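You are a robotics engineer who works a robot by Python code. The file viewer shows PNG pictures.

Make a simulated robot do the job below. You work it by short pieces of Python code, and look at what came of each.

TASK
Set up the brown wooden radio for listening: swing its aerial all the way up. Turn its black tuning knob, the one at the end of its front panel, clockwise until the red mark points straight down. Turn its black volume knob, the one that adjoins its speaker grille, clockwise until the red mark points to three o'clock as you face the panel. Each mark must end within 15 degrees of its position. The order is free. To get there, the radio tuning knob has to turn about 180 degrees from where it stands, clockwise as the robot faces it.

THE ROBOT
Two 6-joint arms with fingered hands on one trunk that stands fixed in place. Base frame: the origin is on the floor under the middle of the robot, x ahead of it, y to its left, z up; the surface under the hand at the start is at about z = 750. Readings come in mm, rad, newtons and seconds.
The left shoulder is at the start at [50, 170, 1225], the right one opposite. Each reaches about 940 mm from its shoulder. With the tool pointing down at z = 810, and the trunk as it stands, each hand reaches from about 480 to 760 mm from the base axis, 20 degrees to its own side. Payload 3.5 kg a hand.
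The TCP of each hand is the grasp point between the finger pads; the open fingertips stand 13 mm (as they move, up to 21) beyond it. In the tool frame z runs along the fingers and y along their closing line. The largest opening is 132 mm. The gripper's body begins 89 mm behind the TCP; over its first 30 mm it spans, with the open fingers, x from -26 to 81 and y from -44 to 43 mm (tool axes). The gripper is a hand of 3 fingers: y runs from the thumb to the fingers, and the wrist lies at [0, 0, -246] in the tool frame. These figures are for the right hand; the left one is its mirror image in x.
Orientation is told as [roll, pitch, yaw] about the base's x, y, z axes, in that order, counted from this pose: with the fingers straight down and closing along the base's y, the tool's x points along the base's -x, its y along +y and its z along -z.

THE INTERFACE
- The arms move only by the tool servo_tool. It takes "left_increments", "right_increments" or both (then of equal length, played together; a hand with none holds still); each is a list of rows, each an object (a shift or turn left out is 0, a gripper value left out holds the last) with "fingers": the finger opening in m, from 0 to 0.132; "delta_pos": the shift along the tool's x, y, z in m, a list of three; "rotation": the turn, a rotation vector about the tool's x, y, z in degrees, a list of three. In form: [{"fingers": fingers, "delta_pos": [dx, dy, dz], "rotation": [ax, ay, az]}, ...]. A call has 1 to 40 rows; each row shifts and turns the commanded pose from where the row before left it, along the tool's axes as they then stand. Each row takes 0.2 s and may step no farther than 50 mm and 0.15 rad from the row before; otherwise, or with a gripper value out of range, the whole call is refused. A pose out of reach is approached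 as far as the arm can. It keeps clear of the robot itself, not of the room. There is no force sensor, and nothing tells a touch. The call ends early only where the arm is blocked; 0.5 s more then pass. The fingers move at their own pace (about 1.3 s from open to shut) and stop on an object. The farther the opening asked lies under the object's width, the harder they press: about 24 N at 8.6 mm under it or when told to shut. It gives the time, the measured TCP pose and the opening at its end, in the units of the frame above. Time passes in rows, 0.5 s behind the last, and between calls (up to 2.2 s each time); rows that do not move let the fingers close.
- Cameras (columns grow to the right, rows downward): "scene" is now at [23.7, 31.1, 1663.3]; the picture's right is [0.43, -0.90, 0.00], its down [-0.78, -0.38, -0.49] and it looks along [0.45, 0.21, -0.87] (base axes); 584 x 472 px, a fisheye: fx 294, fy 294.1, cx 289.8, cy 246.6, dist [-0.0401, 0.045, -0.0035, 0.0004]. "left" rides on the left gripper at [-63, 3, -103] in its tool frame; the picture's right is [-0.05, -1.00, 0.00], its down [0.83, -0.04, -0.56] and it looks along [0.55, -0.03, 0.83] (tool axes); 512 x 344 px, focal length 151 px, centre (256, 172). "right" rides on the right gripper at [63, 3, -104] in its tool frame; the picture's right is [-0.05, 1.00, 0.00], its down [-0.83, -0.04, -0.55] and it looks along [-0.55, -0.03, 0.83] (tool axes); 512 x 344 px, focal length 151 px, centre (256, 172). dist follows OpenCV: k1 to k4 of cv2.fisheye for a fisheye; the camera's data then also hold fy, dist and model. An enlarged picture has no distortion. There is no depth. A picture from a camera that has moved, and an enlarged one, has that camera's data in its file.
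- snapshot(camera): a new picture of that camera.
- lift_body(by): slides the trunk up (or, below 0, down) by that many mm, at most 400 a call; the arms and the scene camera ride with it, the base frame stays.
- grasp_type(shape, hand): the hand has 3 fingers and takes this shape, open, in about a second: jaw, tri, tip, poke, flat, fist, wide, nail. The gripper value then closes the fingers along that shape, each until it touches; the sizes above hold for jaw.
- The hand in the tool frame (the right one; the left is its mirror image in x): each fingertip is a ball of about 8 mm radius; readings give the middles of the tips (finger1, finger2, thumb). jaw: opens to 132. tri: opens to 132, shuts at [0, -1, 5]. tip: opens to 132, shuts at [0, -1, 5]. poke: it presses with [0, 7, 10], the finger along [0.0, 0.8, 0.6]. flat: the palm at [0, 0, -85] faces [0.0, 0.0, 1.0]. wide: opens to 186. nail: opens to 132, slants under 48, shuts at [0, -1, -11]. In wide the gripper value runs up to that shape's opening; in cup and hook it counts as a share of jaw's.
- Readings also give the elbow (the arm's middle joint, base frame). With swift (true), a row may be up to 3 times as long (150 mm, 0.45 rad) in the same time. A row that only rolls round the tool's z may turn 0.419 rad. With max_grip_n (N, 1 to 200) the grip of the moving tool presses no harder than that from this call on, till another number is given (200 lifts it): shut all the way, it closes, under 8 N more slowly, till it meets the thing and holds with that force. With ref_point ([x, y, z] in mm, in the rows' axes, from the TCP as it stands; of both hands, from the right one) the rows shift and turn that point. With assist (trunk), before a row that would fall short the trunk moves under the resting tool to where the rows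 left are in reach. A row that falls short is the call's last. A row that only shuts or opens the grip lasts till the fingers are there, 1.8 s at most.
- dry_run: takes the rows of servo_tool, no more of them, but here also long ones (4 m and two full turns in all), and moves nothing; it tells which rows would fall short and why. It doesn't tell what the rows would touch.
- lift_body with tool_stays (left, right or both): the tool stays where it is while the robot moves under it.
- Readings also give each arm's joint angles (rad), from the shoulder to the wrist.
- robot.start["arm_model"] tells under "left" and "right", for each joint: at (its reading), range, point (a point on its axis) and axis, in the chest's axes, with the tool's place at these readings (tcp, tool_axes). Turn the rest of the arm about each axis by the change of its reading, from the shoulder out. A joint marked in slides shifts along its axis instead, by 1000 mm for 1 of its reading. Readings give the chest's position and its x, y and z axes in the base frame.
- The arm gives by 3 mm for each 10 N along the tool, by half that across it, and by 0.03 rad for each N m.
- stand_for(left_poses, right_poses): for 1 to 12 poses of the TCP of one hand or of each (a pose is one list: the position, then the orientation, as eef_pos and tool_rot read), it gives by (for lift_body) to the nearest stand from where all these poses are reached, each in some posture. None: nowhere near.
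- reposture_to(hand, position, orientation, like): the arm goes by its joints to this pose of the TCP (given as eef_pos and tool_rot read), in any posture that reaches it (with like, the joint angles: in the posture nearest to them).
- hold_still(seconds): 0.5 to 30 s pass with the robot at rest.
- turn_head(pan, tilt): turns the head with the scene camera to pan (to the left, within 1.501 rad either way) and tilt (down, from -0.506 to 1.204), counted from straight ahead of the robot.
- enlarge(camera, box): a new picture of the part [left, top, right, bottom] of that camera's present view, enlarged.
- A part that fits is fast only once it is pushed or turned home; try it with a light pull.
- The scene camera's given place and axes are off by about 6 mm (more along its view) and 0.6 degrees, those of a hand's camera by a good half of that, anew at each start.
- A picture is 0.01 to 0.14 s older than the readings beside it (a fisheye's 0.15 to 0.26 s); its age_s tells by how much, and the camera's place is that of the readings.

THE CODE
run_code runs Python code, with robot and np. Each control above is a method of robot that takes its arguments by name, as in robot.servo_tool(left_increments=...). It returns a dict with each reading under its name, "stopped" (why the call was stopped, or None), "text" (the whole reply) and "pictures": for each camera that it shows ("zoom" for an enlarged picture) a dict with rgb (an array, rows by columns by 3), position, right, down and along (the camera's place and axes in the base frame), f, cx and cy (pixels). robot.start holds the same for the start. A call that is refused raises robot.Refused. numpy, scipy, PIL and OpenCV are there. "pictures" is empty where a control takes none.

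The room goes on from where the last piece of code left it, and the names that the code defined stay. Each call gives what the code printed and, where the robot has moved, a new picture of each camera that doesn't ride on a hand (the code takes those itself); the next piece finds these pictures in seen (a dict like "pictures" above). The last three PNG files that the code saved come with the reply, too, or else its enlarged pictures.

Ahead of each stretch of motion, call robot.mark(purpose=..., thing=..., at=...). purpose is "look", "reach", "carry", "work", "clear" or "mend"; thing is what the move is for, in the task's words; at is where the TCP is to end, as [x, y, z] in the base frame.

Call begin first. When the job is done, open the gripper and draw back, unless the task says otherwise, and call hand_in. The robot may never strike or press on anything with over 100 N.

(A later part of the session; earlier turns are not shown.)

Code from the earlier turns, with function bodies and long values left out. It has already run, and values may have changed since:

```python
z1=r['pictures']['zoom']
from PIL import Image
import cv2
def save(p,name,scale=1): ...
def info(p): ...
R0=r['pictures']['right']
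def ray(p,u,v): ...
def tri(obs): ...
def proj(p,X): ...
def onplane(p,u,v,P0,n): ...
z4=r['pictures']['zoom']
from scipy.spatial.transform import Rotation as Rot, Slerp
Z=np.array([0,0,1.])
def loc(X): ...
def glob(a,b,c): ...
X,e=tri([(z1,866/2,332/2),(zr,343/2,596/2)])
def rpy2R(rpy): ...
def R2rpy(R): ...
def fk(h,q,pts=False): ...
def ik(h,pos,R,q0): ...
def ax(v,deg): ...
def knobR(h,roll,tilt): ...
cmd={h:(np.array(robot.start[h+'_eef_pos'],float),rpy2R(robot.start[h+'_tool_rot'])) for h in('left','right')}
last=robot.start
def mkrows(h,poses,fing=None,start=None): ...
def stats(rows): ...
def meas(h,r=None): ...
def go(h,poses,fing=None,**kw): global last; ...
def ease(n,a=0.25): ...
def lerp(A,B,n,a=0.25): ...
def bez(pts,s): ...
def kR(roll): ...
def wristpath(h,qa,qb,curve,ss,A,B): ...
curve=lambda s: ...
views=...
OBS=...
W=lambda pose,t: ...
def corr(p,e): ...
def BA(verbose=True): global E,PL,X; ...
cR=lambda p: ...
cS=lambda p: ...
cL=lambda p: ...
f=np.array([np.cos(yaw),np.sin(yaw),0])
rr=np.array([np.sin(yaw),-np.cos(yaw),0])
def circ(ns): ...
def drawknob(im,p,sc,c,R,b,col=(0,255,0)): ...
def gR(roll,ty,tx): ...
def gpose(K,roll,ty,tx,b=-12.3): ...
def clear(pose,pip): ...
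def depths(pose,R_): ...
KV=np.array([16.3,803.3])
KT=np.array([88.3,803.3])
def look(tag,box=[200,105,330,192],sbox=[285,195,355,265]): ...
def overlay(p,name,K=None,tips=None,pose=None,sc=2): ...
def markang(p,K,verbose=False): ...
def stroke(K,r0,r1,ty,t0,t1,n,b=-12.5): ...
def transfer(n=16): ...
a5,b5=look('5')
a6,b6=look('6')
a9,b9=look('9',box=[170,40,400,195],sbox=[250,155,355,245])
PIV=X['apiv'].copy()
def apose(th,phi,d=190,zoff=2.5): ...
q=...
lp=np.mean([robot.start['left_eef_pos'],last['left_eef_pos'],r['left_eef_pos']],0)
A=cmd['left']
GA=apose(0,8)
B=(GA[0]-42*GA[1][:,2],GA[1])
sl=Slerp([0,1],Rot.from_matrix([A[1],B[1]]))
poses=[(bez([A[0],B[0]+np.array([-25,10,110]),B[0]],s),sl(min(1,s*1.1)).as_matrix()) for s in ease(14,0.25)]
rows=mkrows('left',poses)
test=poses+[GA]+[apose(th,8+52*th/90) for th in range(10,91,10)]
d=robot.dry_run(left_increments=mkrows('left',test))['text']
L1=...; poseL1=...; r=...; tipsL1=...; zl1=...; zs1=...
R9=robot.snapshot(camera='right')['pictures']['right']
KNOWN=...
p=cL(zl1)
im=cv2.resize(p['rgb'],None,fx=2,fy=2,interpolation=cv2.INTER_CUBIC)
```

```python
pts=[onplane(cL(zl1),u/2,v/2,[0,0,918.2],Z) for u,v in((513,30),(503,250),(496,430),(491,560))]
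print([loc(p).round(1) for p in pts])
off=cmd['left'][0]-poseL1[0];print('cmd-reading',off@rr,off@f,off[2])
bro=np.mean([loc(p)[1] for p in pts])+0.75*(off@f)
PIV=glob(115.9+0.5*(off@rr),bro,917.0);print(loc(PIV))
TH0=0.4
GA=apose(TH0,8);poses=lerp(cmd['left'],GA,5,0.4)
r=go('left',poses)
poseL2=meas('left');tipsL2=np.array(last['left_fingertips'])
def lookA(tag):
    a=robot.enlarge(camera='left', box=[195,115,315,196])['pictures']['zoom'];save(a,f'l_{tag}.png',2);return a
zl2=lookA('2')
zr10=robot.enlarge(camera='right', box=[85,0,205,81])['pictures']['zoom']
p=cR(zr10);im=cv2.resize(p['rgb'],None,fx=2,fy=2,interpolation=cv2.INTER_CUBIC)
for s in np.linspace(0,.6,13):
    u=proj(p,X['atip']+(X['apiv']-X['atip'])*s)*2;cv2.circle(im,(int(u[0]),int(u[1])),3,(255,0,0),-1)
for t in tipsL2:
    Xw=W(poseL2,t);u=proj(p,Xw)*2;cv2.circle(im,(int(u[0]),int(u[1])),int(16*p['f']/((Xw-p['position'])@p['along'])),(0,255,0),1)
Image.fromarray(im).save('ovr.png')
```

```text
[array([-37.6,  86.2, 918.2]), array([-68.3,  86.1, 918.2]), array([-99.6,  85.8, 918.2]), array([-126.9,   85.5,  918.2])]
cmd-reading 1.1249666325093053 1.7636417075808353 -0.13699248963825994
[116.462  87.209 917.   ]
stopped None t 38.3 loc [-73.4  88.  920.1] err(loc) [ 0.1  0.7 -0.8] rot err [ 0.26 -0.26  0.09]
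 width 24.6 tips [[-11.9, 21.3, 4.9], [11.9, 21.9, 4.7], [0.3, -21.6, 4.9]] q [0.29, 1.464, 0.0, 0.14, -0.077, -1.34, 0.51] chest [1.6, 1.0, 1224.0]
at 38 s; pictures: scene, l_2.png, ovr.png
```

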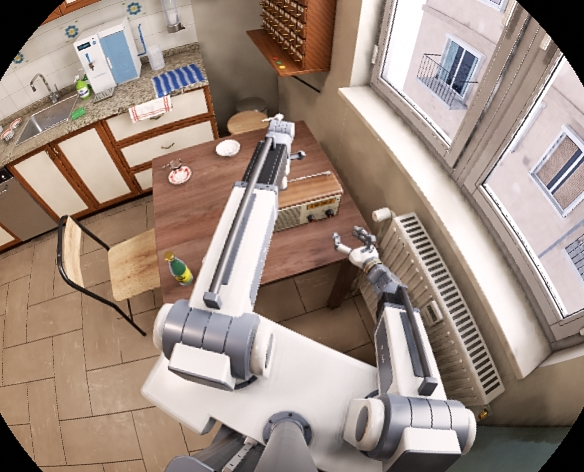

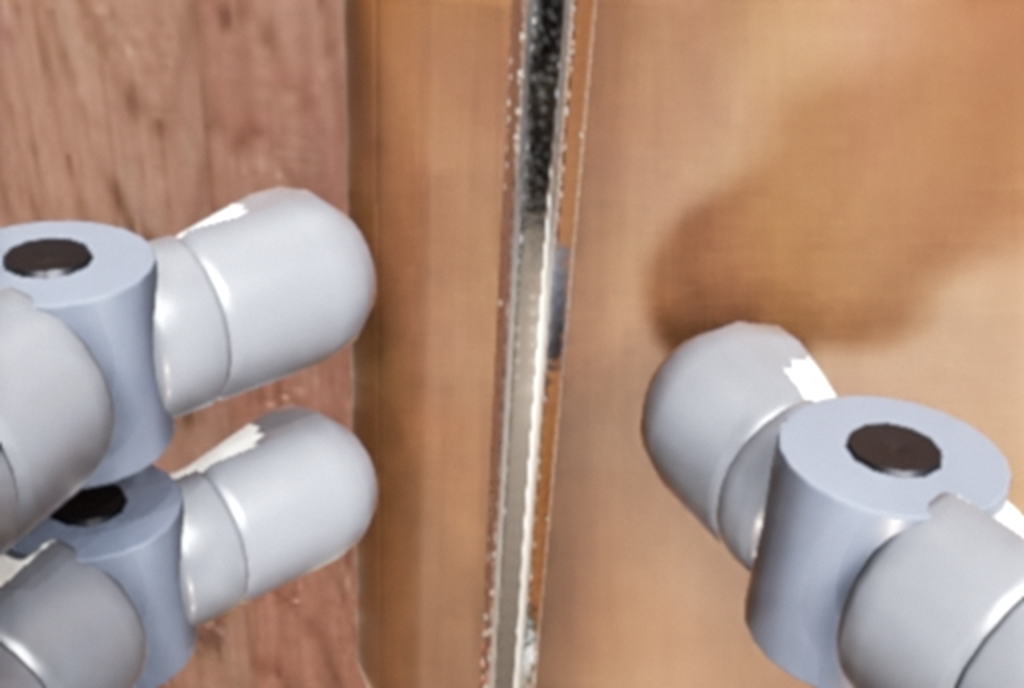

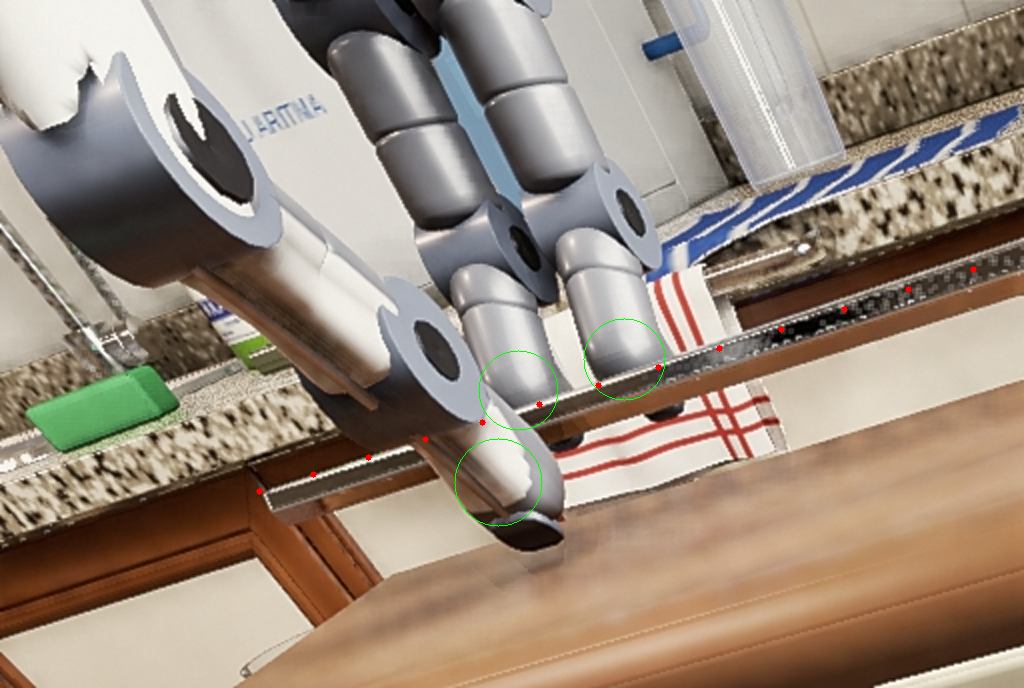

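```python
PIV=PIV-1.7*f
GA=apose(TH0,8,zoff=3.2)
robot.mark(purpose='work',thing='aerial',at=apose(90,60,zoff=3.2)[0].round(0).tolist())
r=go('left',[GA,GA],[14,0],max_grip_n=8)
zl3=lookA('3')
zr11=robot.enlarge(camera='right', box=[85,0,205,81])['pictures']['zoom'];save(zr11,'zr11.png',2)
zs3=robot.enlarge(camera='scene', box=[245,135,350,240])['pictures']['zoom']
```

```text
stopped None t 39.6 loc [-72.5  87.1 920.9] err(loc) [ 1.   1.7 -0.7] rot err [ 0.26 -0.26  0.09]
 width 2.3 tips [[-12.0, 9.0, 5.4], [11.6, 9.7, 5.5], [0.1, -10.3, 4.5]] q [0.29, 1.468, 0.0, 0.138, -0.077, -1.342, 0.51] chest [1.7, 1.1, 1223.9]
at 40 s; pictures: scene, l_3.png, zr11.png
```

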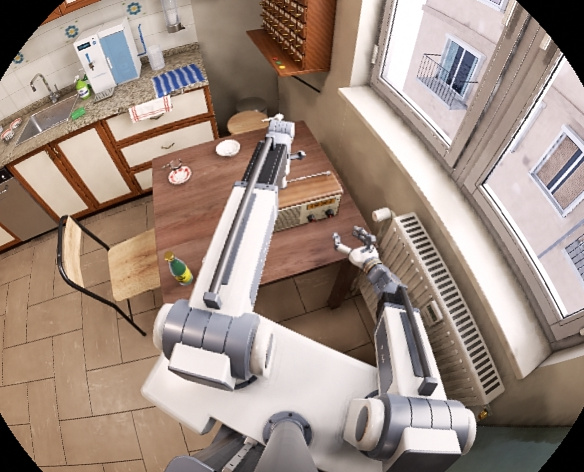

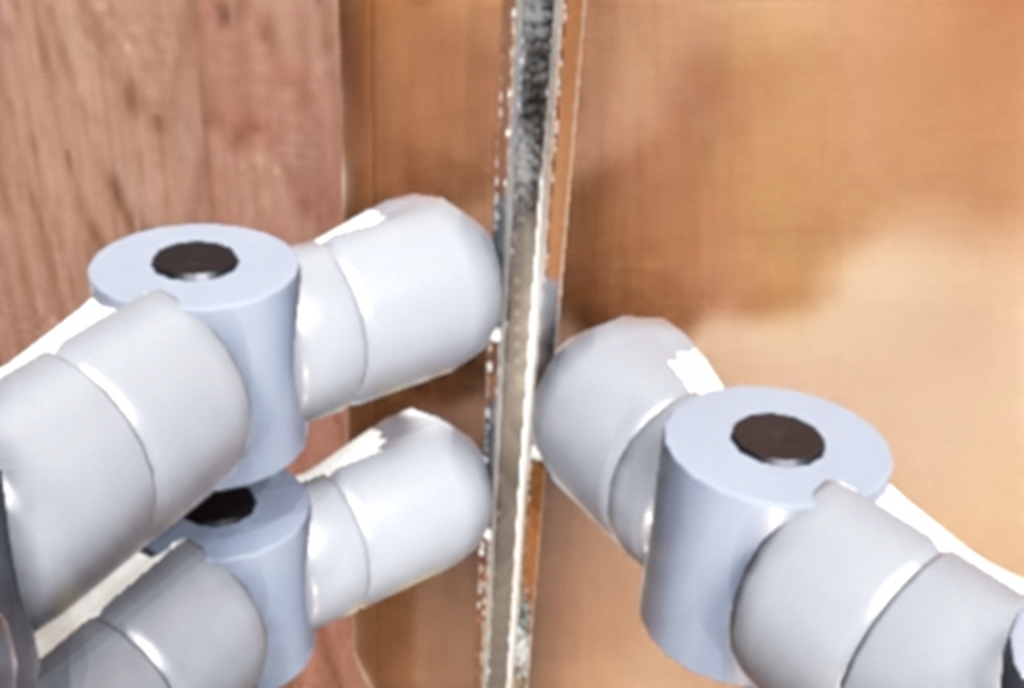

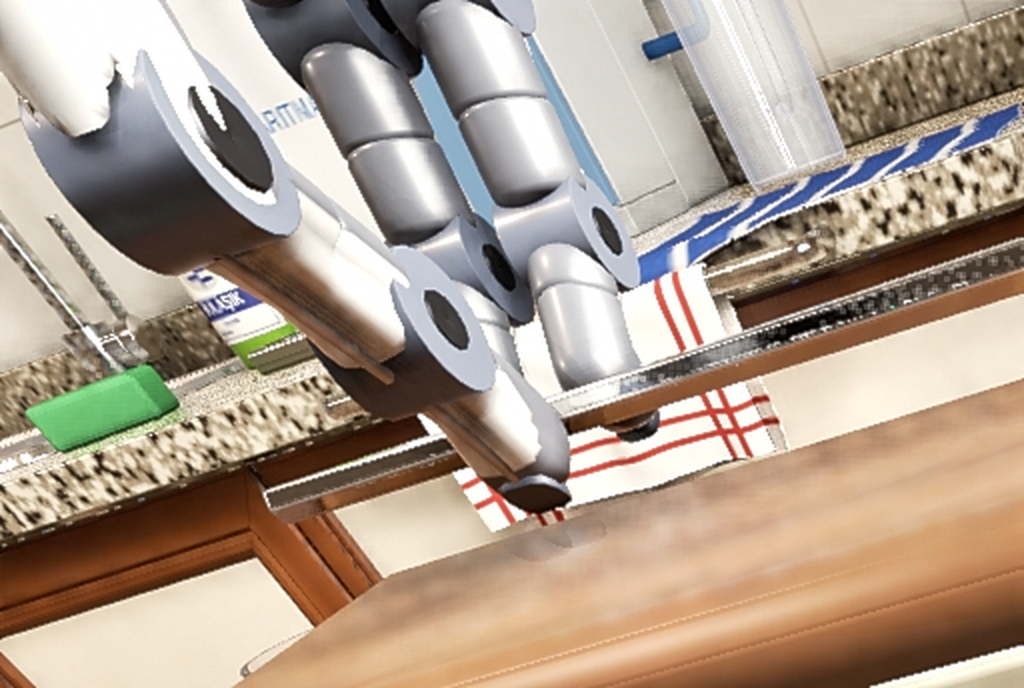

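```python
def phi(th): return 8+52*min(th,90)/90
def swing(t0,t1,n,a=0.25): return [apose(t0+(t1-t0)*s,phi(t0+(t1-t0)*s),zoff=3.2) for s in ease(n,a)]
poses=swing(TH0,75,18);print(stats(mkrows('left',poses)))
r=go('left',poses)
zl4=lookA('4')
R12=robot.snapshot(camera='right')['pictures']['right']
zs4=robot.enlarge(camera='scene', box=[255,110,385,240])['pictures']['zoom'];save(zs4,'zs4.png',2)
def shift(p,q,box):
    a=cv2.cvtColor(p['rgb'],cv2.COLOR_RGB2GRAY).astype(np.float32)[box[1]:box[3],box[0]:box[2]];b=cv2.cvtColor(q['rgb'],cv2.COLOR_RGB2GRAY).astype(np.float32)[box[1]:box[3],box[0]:box[2]]
    return np.round(cv2.phaseCorrelate(a,b,cv2.createHanningWindow(a.shape[::-1],cv2.CV_32F))[0],2)
print('display shift',shift(R9,R12,(185,50,295,115)),'grille',shift(R9,R12,(105,85,205,160)))
save(R12,'R12.png',2)
```

```text
(18, np.float64(16.7), np.float64(0.102))
stopped None t 43.6 loc [  70.    83.2 1101.5] err(loc) [ 0.5 -0.1  0.4] rot err [ 0.21  0.04 -0.01]
 width 0.0 tips [[-11.8, 2.8, 3.1], [12.0, 3.4, 3.0], [0.3, -6.4, 2.1]] q [-0.253, 1.443, 0.0, 0.23, -1.396, -1.676, 0.353] chest [1.1, -0.5, 1223.9]
display shift [-0.45 -0.06] grille [-0.15  0.34]
at 44 s; pictures: scene, l_4.png, zs4.png, R12.png
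```

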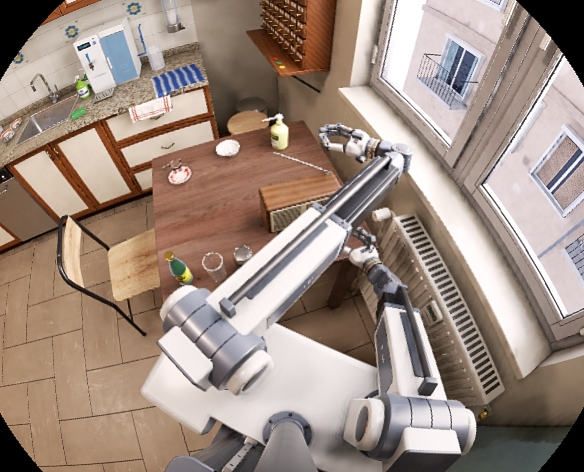

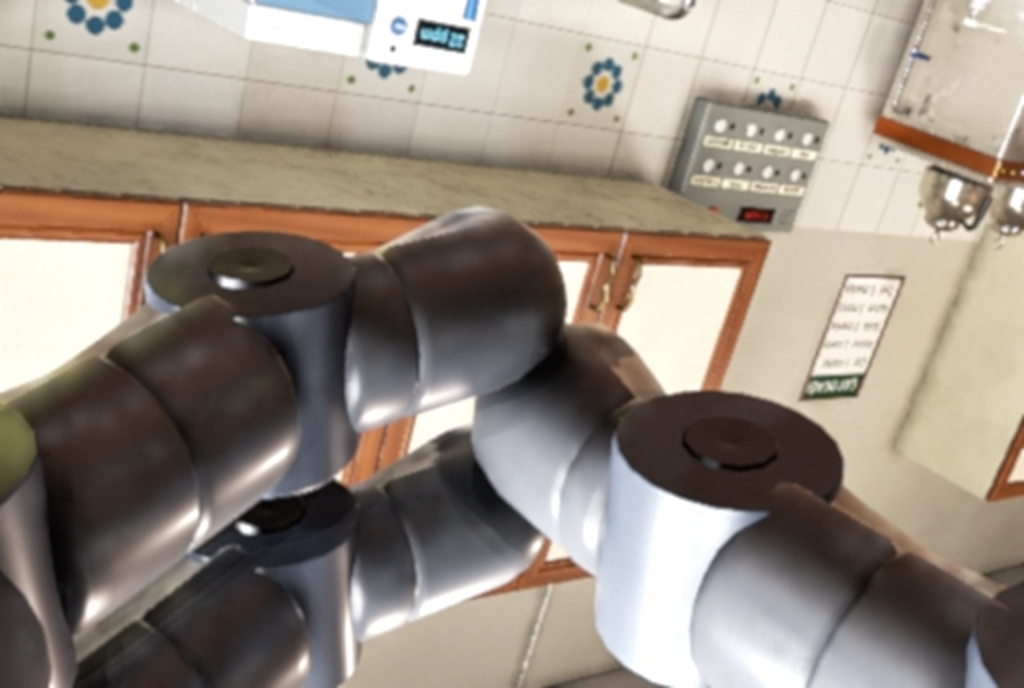

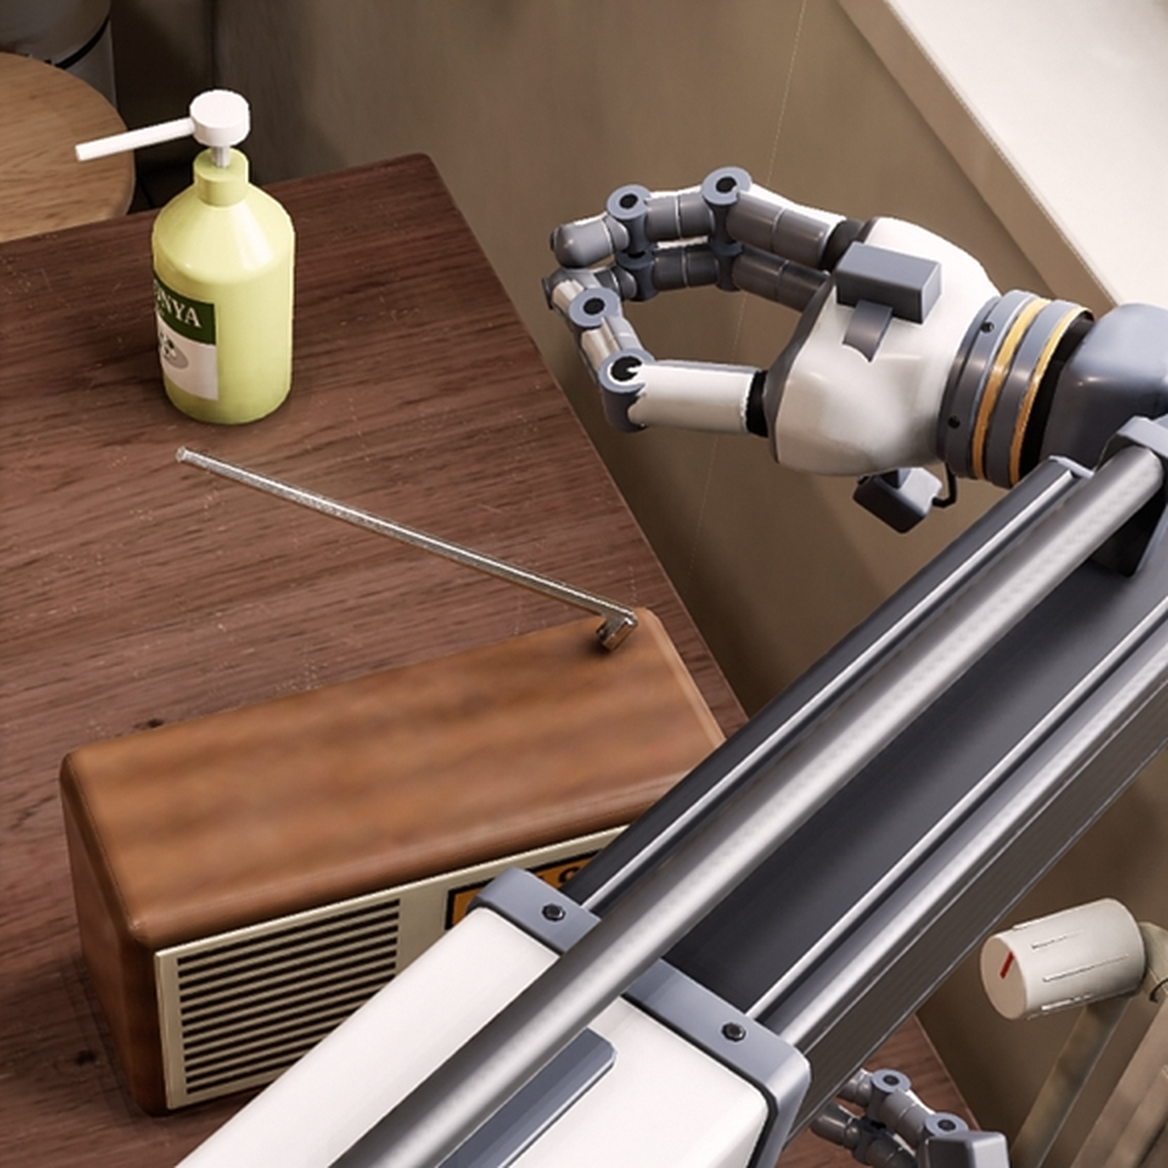

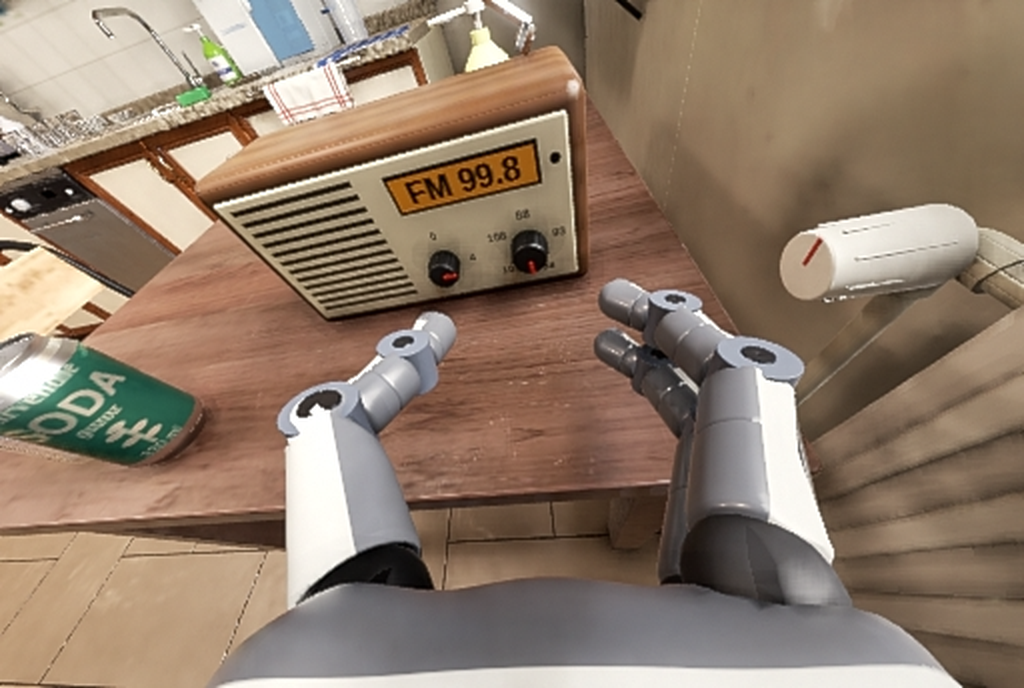

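```python
zs5=robot.enlarge(camera='scene', box=[312,160,342,190])['pictures']['zoom'];save(zs5,'zs5.png',1.5)
zr13=robot.enlarge(camera='right', box=[225,0,295,47])['pictures']['zoom'];save(zr13,'zr13.png',2)
L4=robot.snapshot(camera='left')['pictures']['left'];save(L4,'L4.png',2)
PLN=glob(0,85,0)
def op(p,u,v,sc=2): return loc(onplane(p,u/sc,v/sc,PLN,f))
t1=op(cS(zs4),180,454);e1=op(cS(zs4),632,618);b1=op(cS(zs4),608,643)
t0=op(cS(z1),143,478);e0=op(cS(z1),878,295);b0=op(cS(z1),866,332)
print(t0,e0,b0,t1,e1,b1,sep='\n')
a0=np.degrees(np.arctan2(t0[2]-e0[2],e0[0]-t0[0]));a1=np.degrees(np.arctan2(t1[2]-e1[2],e1[0]-t1[0]));print(a0,a1,np.linalg.norm(t0-e0),np.linalg.norm(t1-e1))
th=np.radians(a1-a0);M=np.array([[np.cos(th),np.sin(th)],[-np.sin(th),np.cos(th)]])
for u,v in((t0,t1),(e0,e1)): print('centre',np.linalg.solve(np.eye(2)-M,v[[0,2]]-M@u[[0,2]]))
```

```text
[-129.859   85.     918.549]
[116.717  85.    916.401]
[114.725  85.    900.211]
[ -82.541   85.    1063.898]
[115.817  85.    915.756]
[106.109  85.    903.746]
0.4990640078852859 36.753988616196516 246.58559920816867 247.57207565617065
centre [115.787 918.956]
centre [115.281 917.454]
at 44 s; pictures: zs5.png, zr13.png, L4.png
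```

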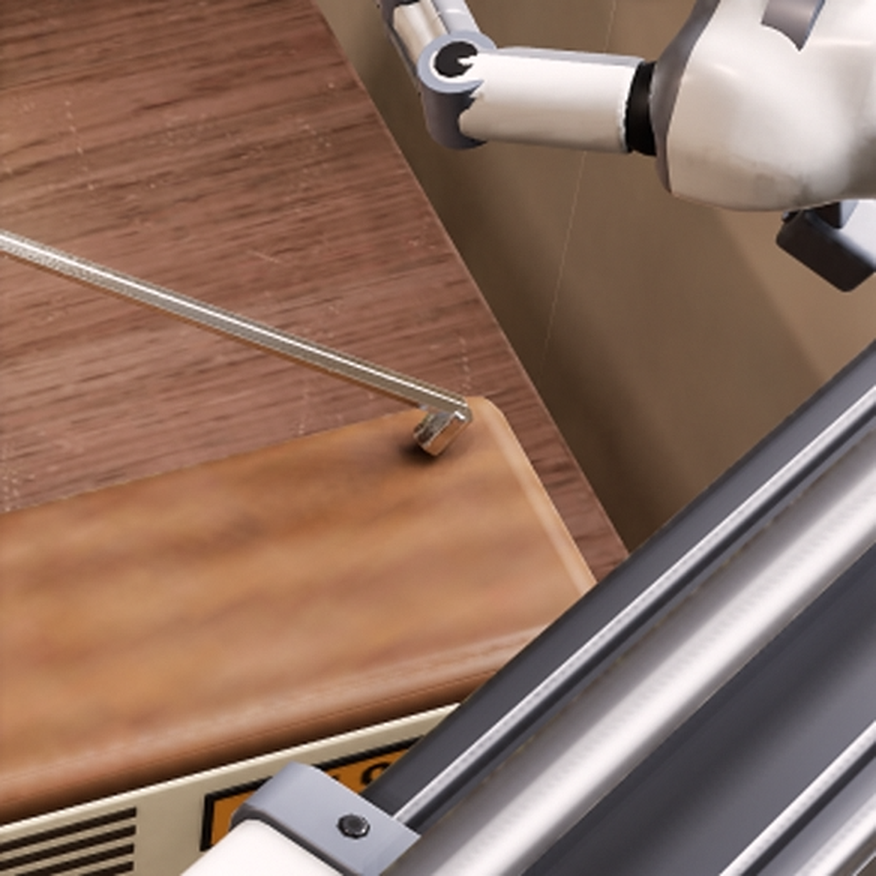

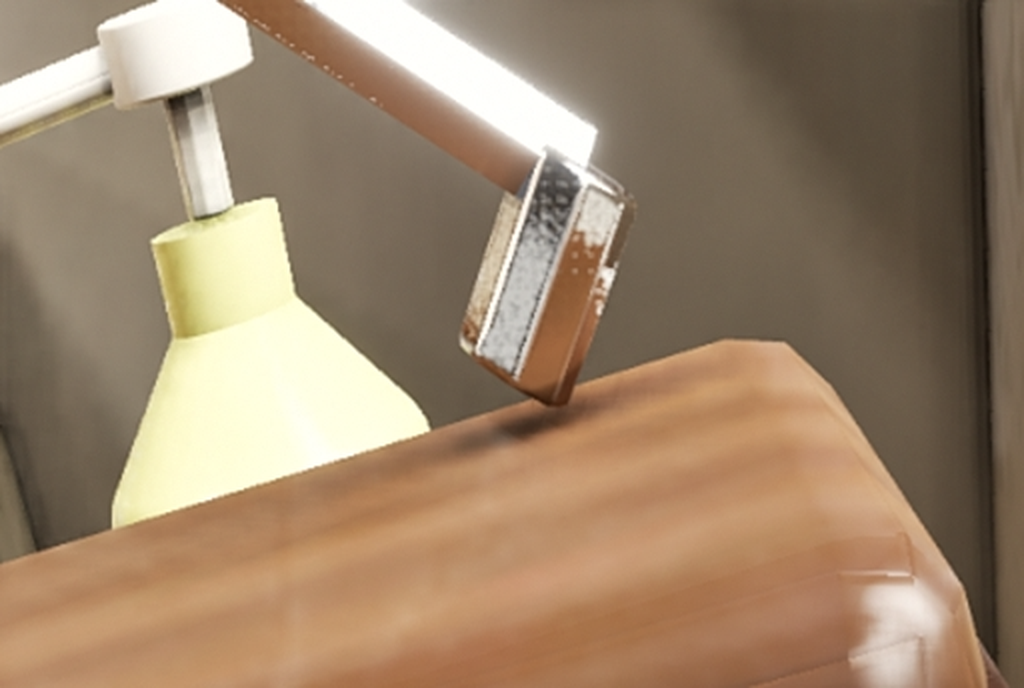

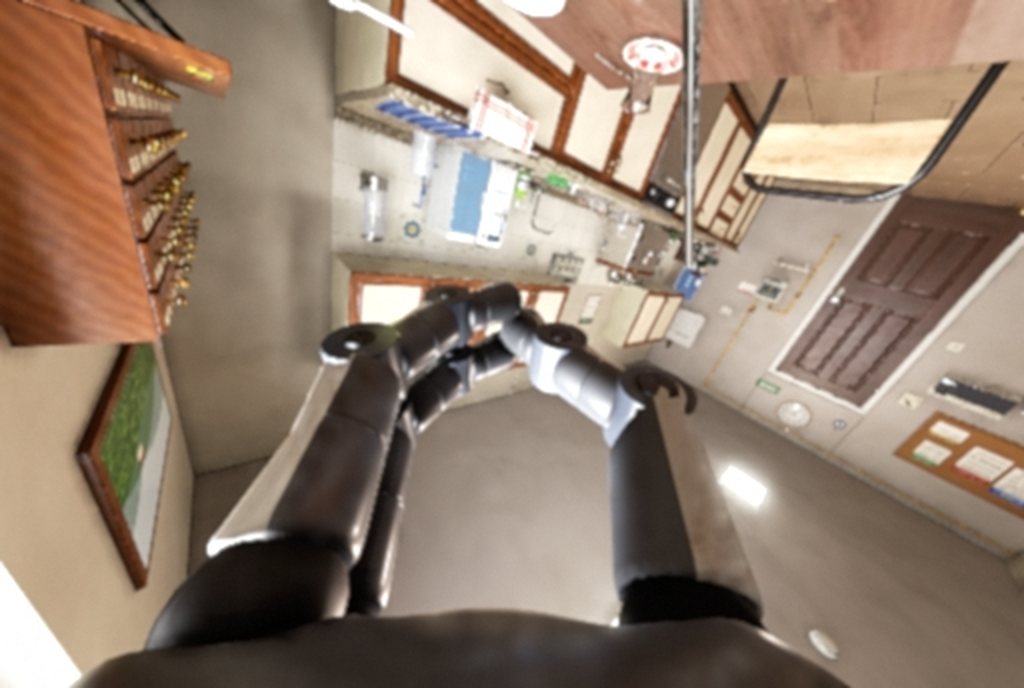

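```python
Xt,e=tri([(cS(zs4),180/2,454/2),(cL(L4),689/2,266/2)]);print(loc(Xt),e,op(cL(L4),689,266),op(cL(L4),693,5))
print('elbow from right cam',op(cR(zr13),578,165))
PIV=glob(116.0,85.6,917.3)
lt=loc(Xt);TH1=np.degrees(np.arctan2(lt[2]-917.0,115.8-lt[0]));print(TH1)
PH=70;ZO=2.0
A=cmd['left'];GB=apose(TH1,PH,zoff=ZO)
def regrip(n):
    out=[]
    for s in ease(n,0.25):
        th,so=bez([[75,3.2],[68,40],[TH1+3,70],[TH1-1,60],[TH1,30],[TH1,ZO]],s)
        out.append(apose(th,phi(75)+(PH-phi(75))*min(1,s*1.4),zoff=so))
    return out
poses=regrip(14)
def roddist(Xw,th):
    d=ax(f,th)@(-rr);v=Xw-PIV;return np.linalg.norm(v-d*np.clip(v@d,0,247))
q=np.array(last['left_joint angles'])
for ps in poses:
    q=ik('left',*ps,q);print(loc(ps[0]).round(0),[round(roddist(W(ps,t),TH1)-11.2,1) for t in([12,26,5],[-12,26,5],[0,-26,5])],q)
test=poses+[apose(th,PH,zoff=ZO) for th in np.linspace(TH1,100,9)[1:]]
print(stats(mkrows('left',poses)),robot.dry_run(left_increments=mkrows('left',test))['text'])
```

```text
[ -83.023   83.36  1064.676] [0.6, 0.6] [ -88.928   85.    1064.421] [ 23.725  85.    980.139]
elbow from right cam [114.734  85.    916.322]
36.603165496831046
[  68.   80. 1101.] [np.float64(130.0), np.float64(115.5), np.float64(91.1)] [-0.255  1.444  0.     0.224 -1.386 -1.661  0.368]
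[  65.   72. 1101.] [np.float64(127.0), np.float64(113.4), np.float64(88.9)] [-0.262  1.448  0.     0.209 -1.368 -1.637  0.404]
[  55.   62. 1098.] [np.float64(119.2), np.float64(107.3), np.float64(82.4)] [-0.266  1.454  0.     0.182 -1.335 -1.589  0.472]
[  39.   52. 1092.] [np.float64(106.5), np.float64(97.2), np.float64(72.3)] [-0.263  1.455  0.     0.148 -1.301 -1.521  0.565]
[  22.   45. 1084.] [np.float64(91.8), np.float64(85.1), np.float64(61.9)] [-0.254  1.446  0.     0.115 -1.278 -1.444  0.664]
[   6.   40. 1074.] [np.float64(76.8), np.float64(72.4), np.float64(52.7)] [-0.24   1.426  0.     0.086 -1.273 -1.364  0.762]
[  -7.   39. 1064.] [np.float64(62.8), np.float64(60.3), np.float64(45.4)] [-0.223  1.398  0.     0.064 -1.286 -1.287  0.855]
[ -17.   41. 1055.] [np.float64(50.2), np.float64(48.9), np.float64(39.3)] [-0.203  1.365  0.     0.048 -1.315 -1.217  0.94 ]
[ -24.   46. 1047.] [np.float64(39.0), np.float64(38.4), np.float64(33.2)] [-0.182  1.332  0.     0.039 -1.359 -1.155  1.012]
[ -29.   54. 1041.] [np.float64(29.0), np.float64(28.8), np.float64(26.7)] [-0.159  1.314  0.     0.038 -1.384 -1.115  1.051]
[ -32.   64. 1037.] [np.float64(20.7), np.float64(20.7), np.float64(20.0)] [-0.136  1.308  0.     0.042 -1.39  -1.09   1.058]
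[ -34.   74. 1034.] [np.float64(16.2), np.float64(16.2), np.float64(15.6)] [-0.116  1.304  0.     0.047 -1.395 -1.07   1.059]
[ -35.   81. 1032.] [np.float64(15.2), np.float64(15.2), np.float64(14.4)] [-0.103  1.302  0.     0.05  -1.398 -1.057  1.058]
[ -36.   84. 1031.] [np.float64(15.4), np.float64(15.4), np.float64(14.6)] [-0.096  1.301  0.     0.052 -1.4   -1.051  1.058]
(14, np.float64(20.1), np.float64(0.121)) every row is in reach
left fingertips at the last pose, as now bent (base frame): [[766.0, 198.0, 1093.0], [768.0, 194.0, 1117.0], [758.0, 199.0, 1106.0]]
at 44 s; pictures: scene
```

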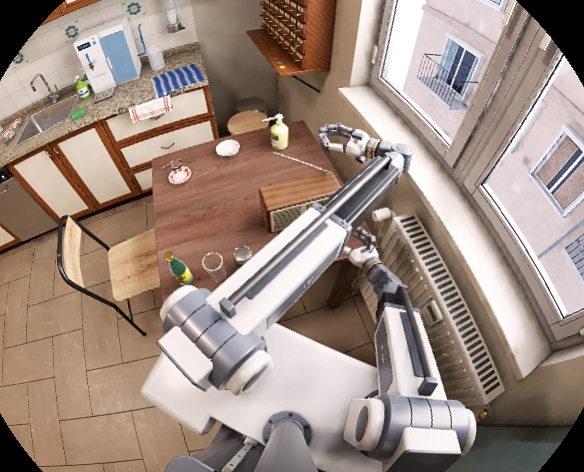

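```python
PIV=glob(116.0,84.8,917.3);poses=regrip(14)
robot.mark(purpose='mend',thing='aerial',at=poses[-1][0].round(0).tolist())
r=go('left',poses,36,max_grip_n=16)
poseL5=meas('left');tipsL5=np.array(last['left_fingertips'])
zl5=lookA('5')
zs6=robot.enlarge(camera='scene', box=[265,125,335,195])['pictures']['zoom'];save(zs6,'zs6.png',1.5)
p=cL(zl5);im=cv2.resize(p['rgb'],None,fx=2,fy=2,interpolation=cv2.INTER_CUBIC)
for s in np.linspace(130,247,10):
    u=proj(p,PIV+ax(f,TH1)@(-rr*s))*2;cv2.circle(im,(int(u[0]),int(u[1])),3,(255,0,0),-1)
Image.fromarray(im).save('l_5.png')
```

```text
stopped None t 46.6 loc [ -35.    83.1 1033.3] err(loc) [ 0.9 -0.   1.9] rot err [0.28 0.14 0.13]
 width 37.3 tips [[-11.4, 25.9, 5.0], [12.3, 25.6, 4.4], [0.5, -27.0, 4.1]] q [-0.099, 1.306, 0.0, 0.052, -1.4, -1.061, 1.051] chest [0.9, -0.3, 1224.0]
at 47 s; pictures: scene, zs6.png, l_5.png
```

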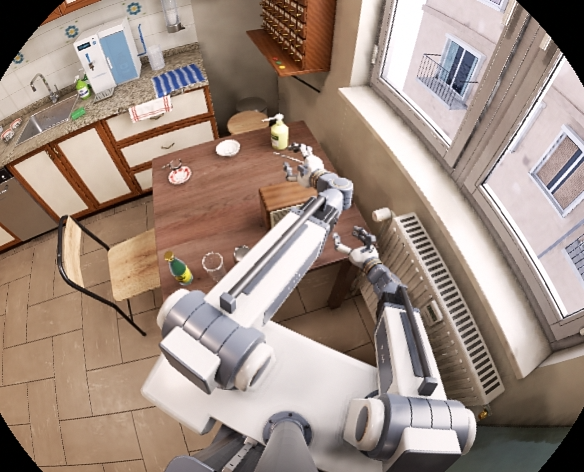

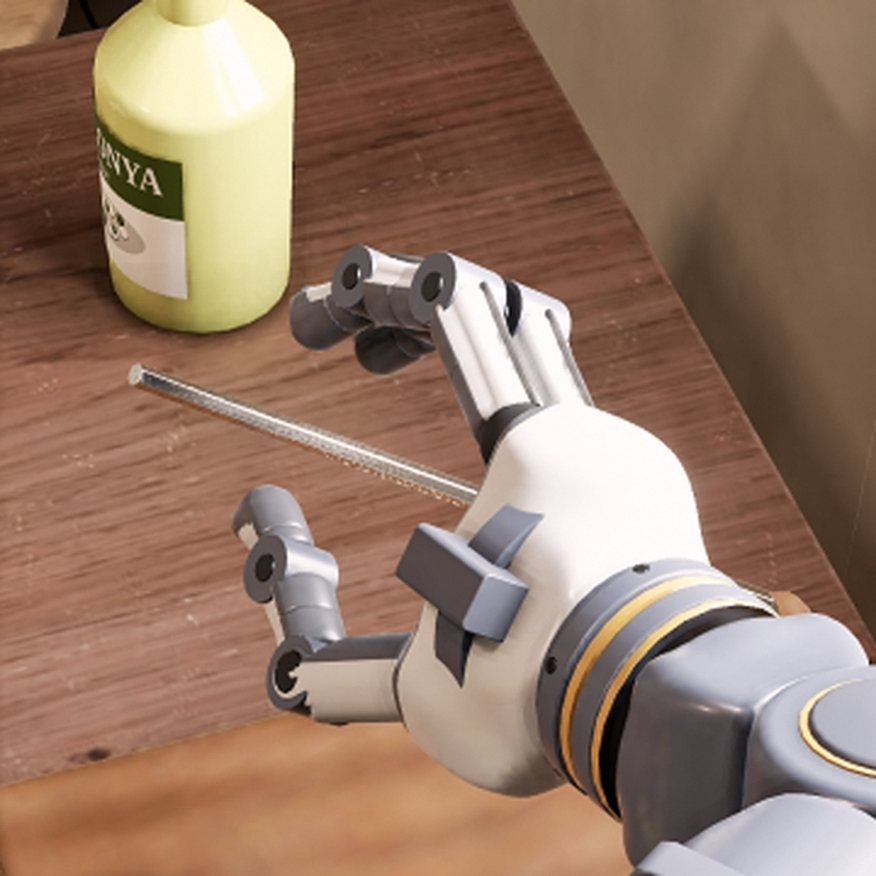

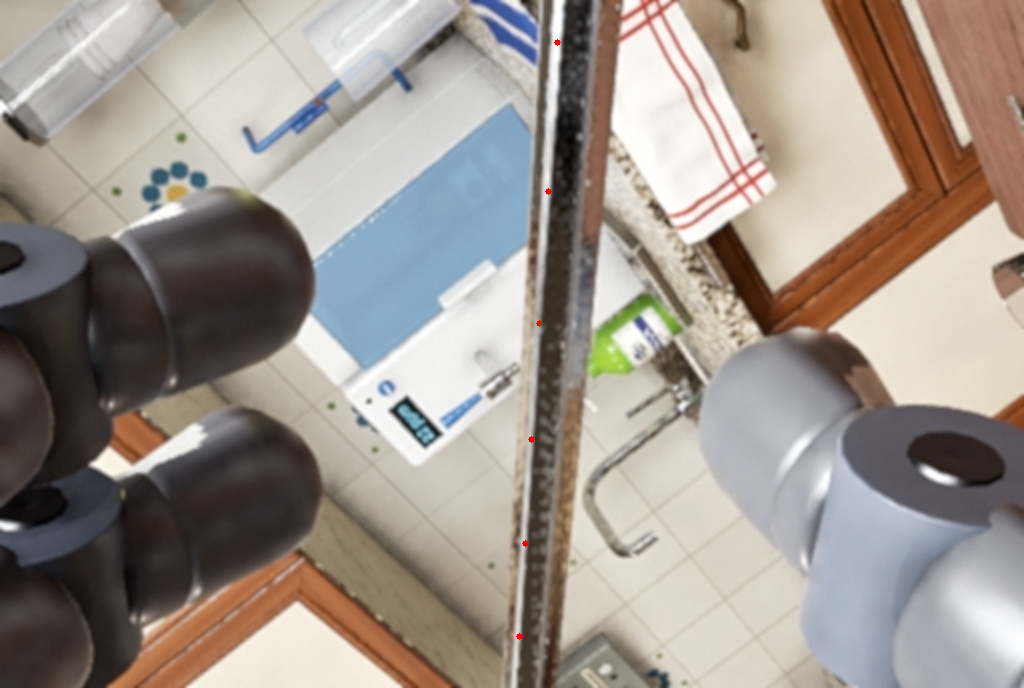

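```python
ps=cS(zs6);obs=np.array([[385,343],[322,318],[268,517]])
pr=np.array([proj(ps,W(poseL5,t))*1.5 for t in tipsL5]);print(pr,obs-pr);dxy=(obs-pr).mean(0)
def plane(p,a,b): o,d1=ray(p,*a);_,d2=ray(p,*b);n=np.cross(d1,d2);n/=np.linalg.norm(n);return n,n@o
n1,c1=plane(ps,(np.array([137,375])-dxy)/1.5,(np.array([478,494])-dxy)/1.5)
pl=cL(zl5);obsl=np.array([[230,274],[243,485],[783,410]]);prl=np.array([proj(pl,W(poseL5,t))*2 for t in tipsL5]);print(obsl-prl);dl=(obsl-prl).mean(0)
n2,c2=plane(pl,(np.array([577,50])-dl)/2,(np.array([531,670])-dl)/2)
for x in(-40,0,40):
    xa=poseL5[1][:,0];Xw=np.linalg.solve(np.array([n1,n2,xa]),[c1,c2,xa@poseL5[0]+x]);print(poseL5[1].T@(Xw-poseL5[0]),loc(Xw))
```

```text
[[375.033 343.438]
 [309.045 318.92 ]
 [259.85  515.955]] [[ 9.967 -0.438]
 [12.955 -0.92 ]
 [ 8.15   1.045]]
[[-11.65    6.793]
 [-15.995   5.105]
 [  1.015   0.238]]
[-40.     -5.233  16.424] [  -9.343   96.814 1000.884]
[ 0.    -5.461 15.407] [ -41.249   95.666 1025.005]
[40.    -5.689 14.39 ] [ -73.154   94.518 1049.126]
at 47 s; pictures: none, as the robot has not moved
```

```python
zl6=robot.enlarge(camera='left', box=[195,160,315,241])['pictures']['zoom'];save(zl6,'zl6.png',2)
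pl=cL(zl6);print(proj(pl,PIV+ax(f,TH1)@(-rr*247))*2)
```

```text
[508.554 414.313]
at 47 s; pictures: zl6.png
```

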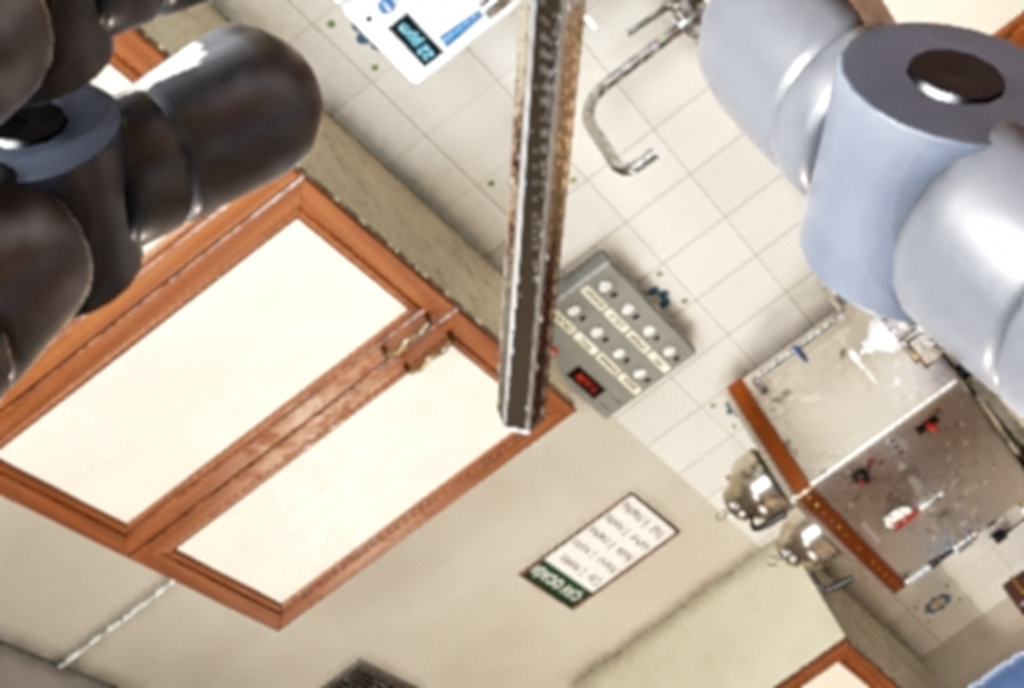

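```python
Xt,e=tri([(cS(zs6),(136-dxy[0])/1.5,(375-dxy[1])/1.5),(cL(zl6),521/2,416/2)]);print(poseL5[1].T@(Xt-poseL5[0]),loc(Xt),e)
robot.mark(purpose='work',thing='aerial',at=apose(90,PH,zoff=ZO)[0].round(0).tolist())
G2=apose(TH1-0.8,PH,zoff=ZO-0.5)
r=go('left',[G2,G2],[16,0],max_grip_n=16)
zl7=lookA('7')
def swing2(t0,t1,n,a=0.3): return [apose(t0+(t1-t0)*s,PH,zoff=ZO-0.5) for s in ease(n,a)]
if last['left_fingertips'][0][1]-last['left_fingertips'][2][1]>15:
    r=go('left',swing2(TH1-0.8,80,12))
    zl8=lookA('8')
    R14=robot.snapshot(camera='right')['pictures']['right']
    print('display shift',shift(R12,R14,(185,50,295,115)),'grille',shift(R12,R14,(105,85,205,160)))
    zs8=robot.enlarge(camera='scene', box=[255,110,385,240])['pictures']['zoom'];save(zs8,'zs8.png',2)
```

```text
[58.28  -4.085  4.289] [ -84.774   85.522 1064.054] [0.1, 0.1]
stopped None t 48.5 loc [ -36.9   83.4 1031.3] err(loc) [ 0.7 -0.1  2.1] rot err [0.23 0.02 0.27]
 width 3.1 tips [[-11.9, 7.9, 4.9], [12.0, 8.5, 5.1], [-0.3, -10.4, 3.8]] q [-0.094, 1.3, 0.0, 0.051, -1.401, -1.049, 1.073] chest [0.9, -0.3, 1223.9]
stopped None t 51.4 loc [  83.2   84.7 1103.6] err(loc) [-0.7  1.2 -1. ] rot err [0.18 0.12 0.02]
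 width 3.3 tips [[-11.9, 7.9, 4.9], [12.0, 8.4, 4.6], [-0.3, -10.4, 3.8]] q [-0.26, 1.391, 0.0, 0.169, -1.546, -1.386, 0.335] chest [1.3, 0.0, 1223.9]
display shift [ 0.49 -0.64] grille [0.14 0.41]
at 51 s; pictures: scene, l_7.png, l_8.png, zs8.png
```

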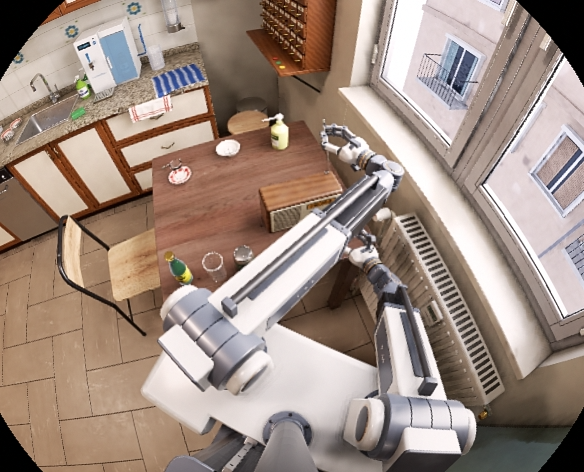

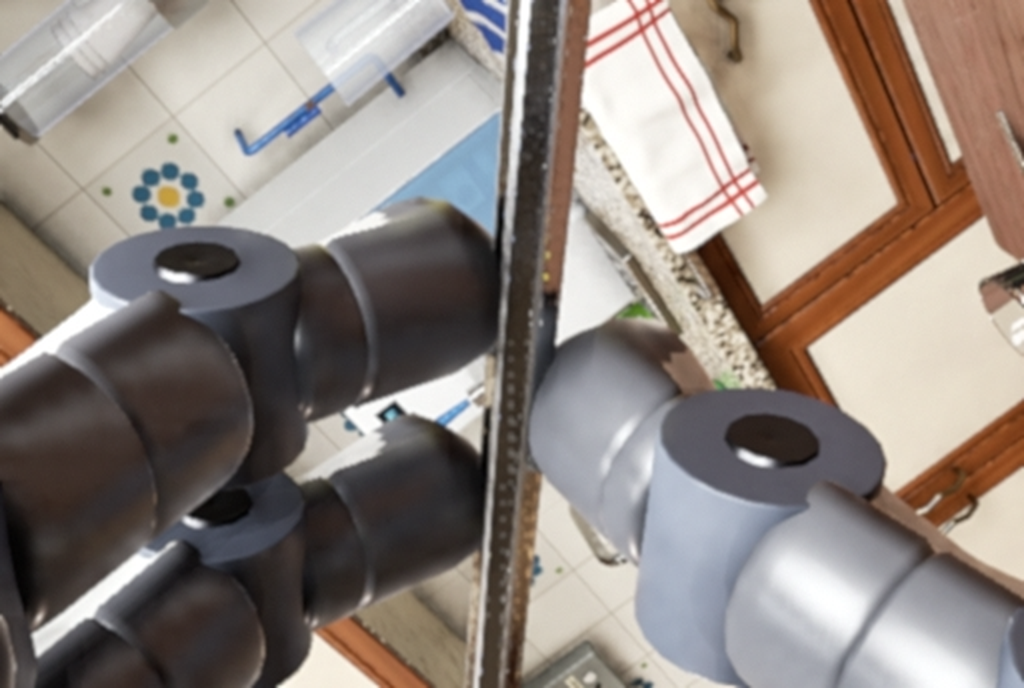

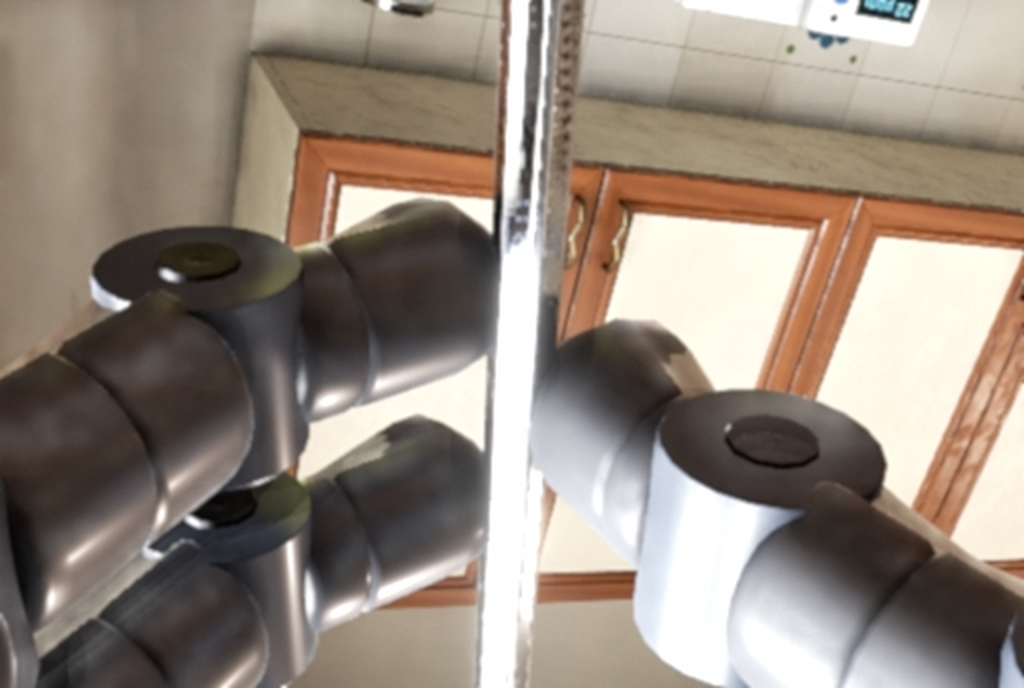

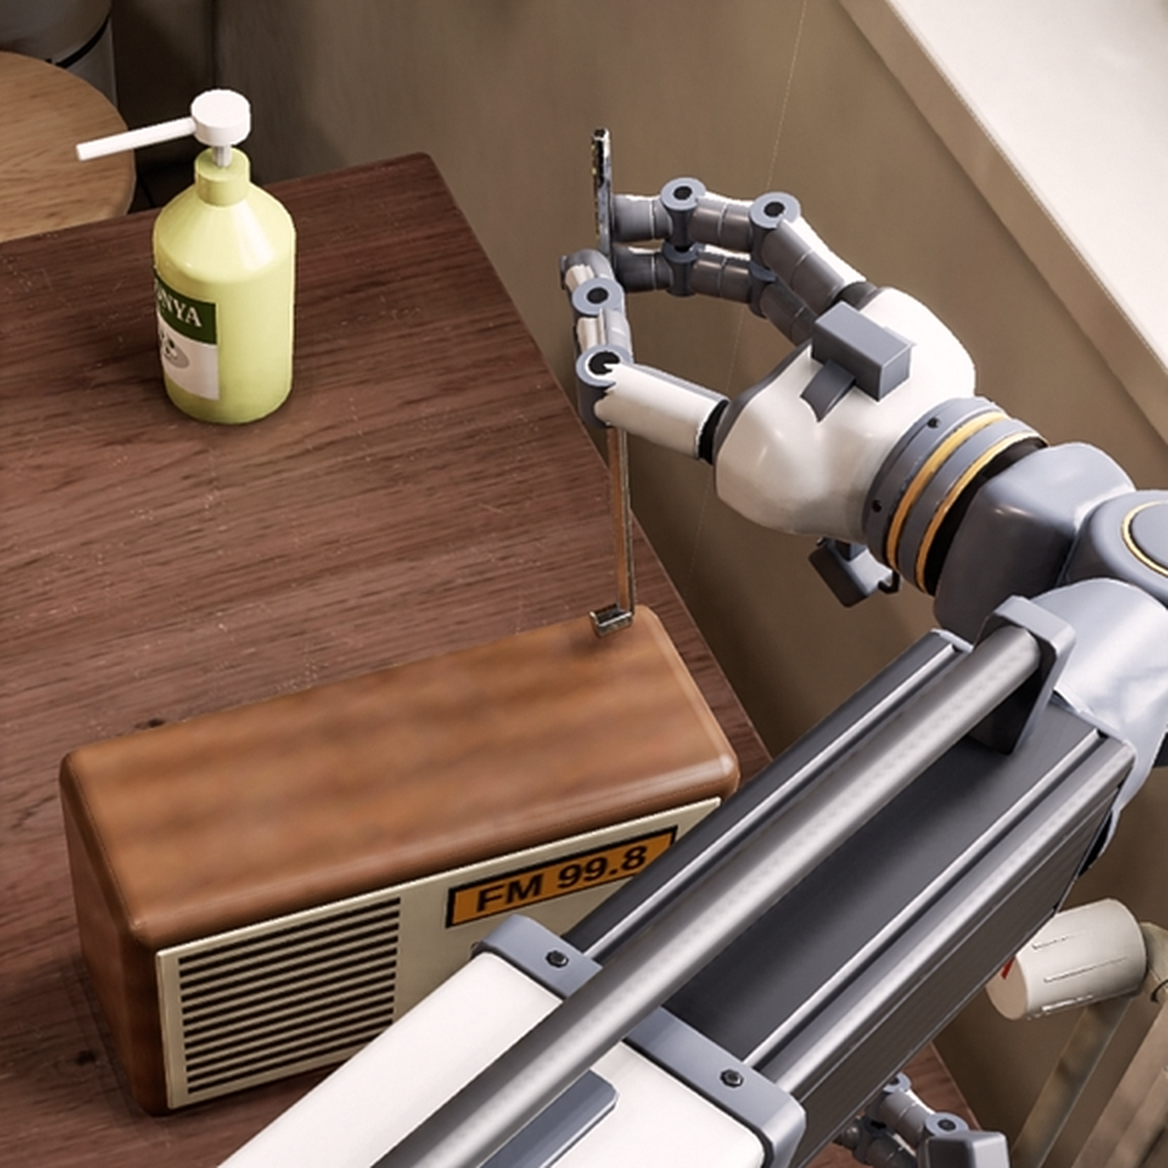

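```python
def radiocheck(ref=None):
    a=robot.enlarge(camera='right', box=[95,5,305,165])['pictures']['zoom']
    if ref is not None:
        g0=cv2.cvtColor(ref['rgb'],cv2.COLOR_RGB2GRAY);g1=cv2.cvtColor(a['rgb'],cv2.COLOR_RGB2GRAY)
        names=['pTL','gTR','dTL','dTR','led','pTR','L88','gBR','gBL','pBR']
        pts=np.array([proj(cR(ref),X[n]) for n in names],np.float32)
        p1,st,_=cv2.calcOpticalFlowPyrLK(g0,g1,pts,None,winSize=(21,21))
        print({n:tuple(np.round(d,1).tolist()) for n,d in zip(names,(p1-pts).astype(float))})
    return a
def aerialangle(p,utip,vtip):
    t=op(cS(p),utip,vtip);return t,np.degrees(np.arctan2(t[2]-917,115.8-t[0]))
print(aerialangle(zs8,601,133))
ref=radiocheck()
r=go('left',swing2(80,91,5,0.4))
c1=radiocheck(ref);zl9=lookA('9')
zs9=robot.enlarge(camera='scene', box=[255,110,385,240])['pictures']['zoom'];save(zs9,'zs9.png',2)
```

```text
(array([  70.344,   85.   , 1159.176]), np.float64(79.36926581520609))
stopped None t 52.8 loc [ 119.7   83.3 1107.3] err(loc) [-0.5 -0.2  0. ] rot err [ 0.04 -0.11  0.41]
 width 2.9 tips [[-11.7, 8.5, 4.6], [11.6, 5.6, 4.5], [-0.3, -10.4, 3.8]] q [-0.295, 1.382, 0.0, 0.206, -1.604, -1.44, 0.178] chest [1.4, -0.1, 1224.0]
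{'pTL': (10.5, 10.2), 'gTR': (47.5, -16.7), 'dTL': (46.1, -14.9), 'dTR': (55.6, -10.8), 'led': (54.7, -8.1), 'pTR': (6.3, 1.5), 'L88': (45.2, -6.6), 'gBR': (35.3, -12.0), 'gBL': (16.3, -61.7), 'pBR': (41.2, -2.4)}
at 53 s; pictures: scene, l_9.png, zs9.png
```

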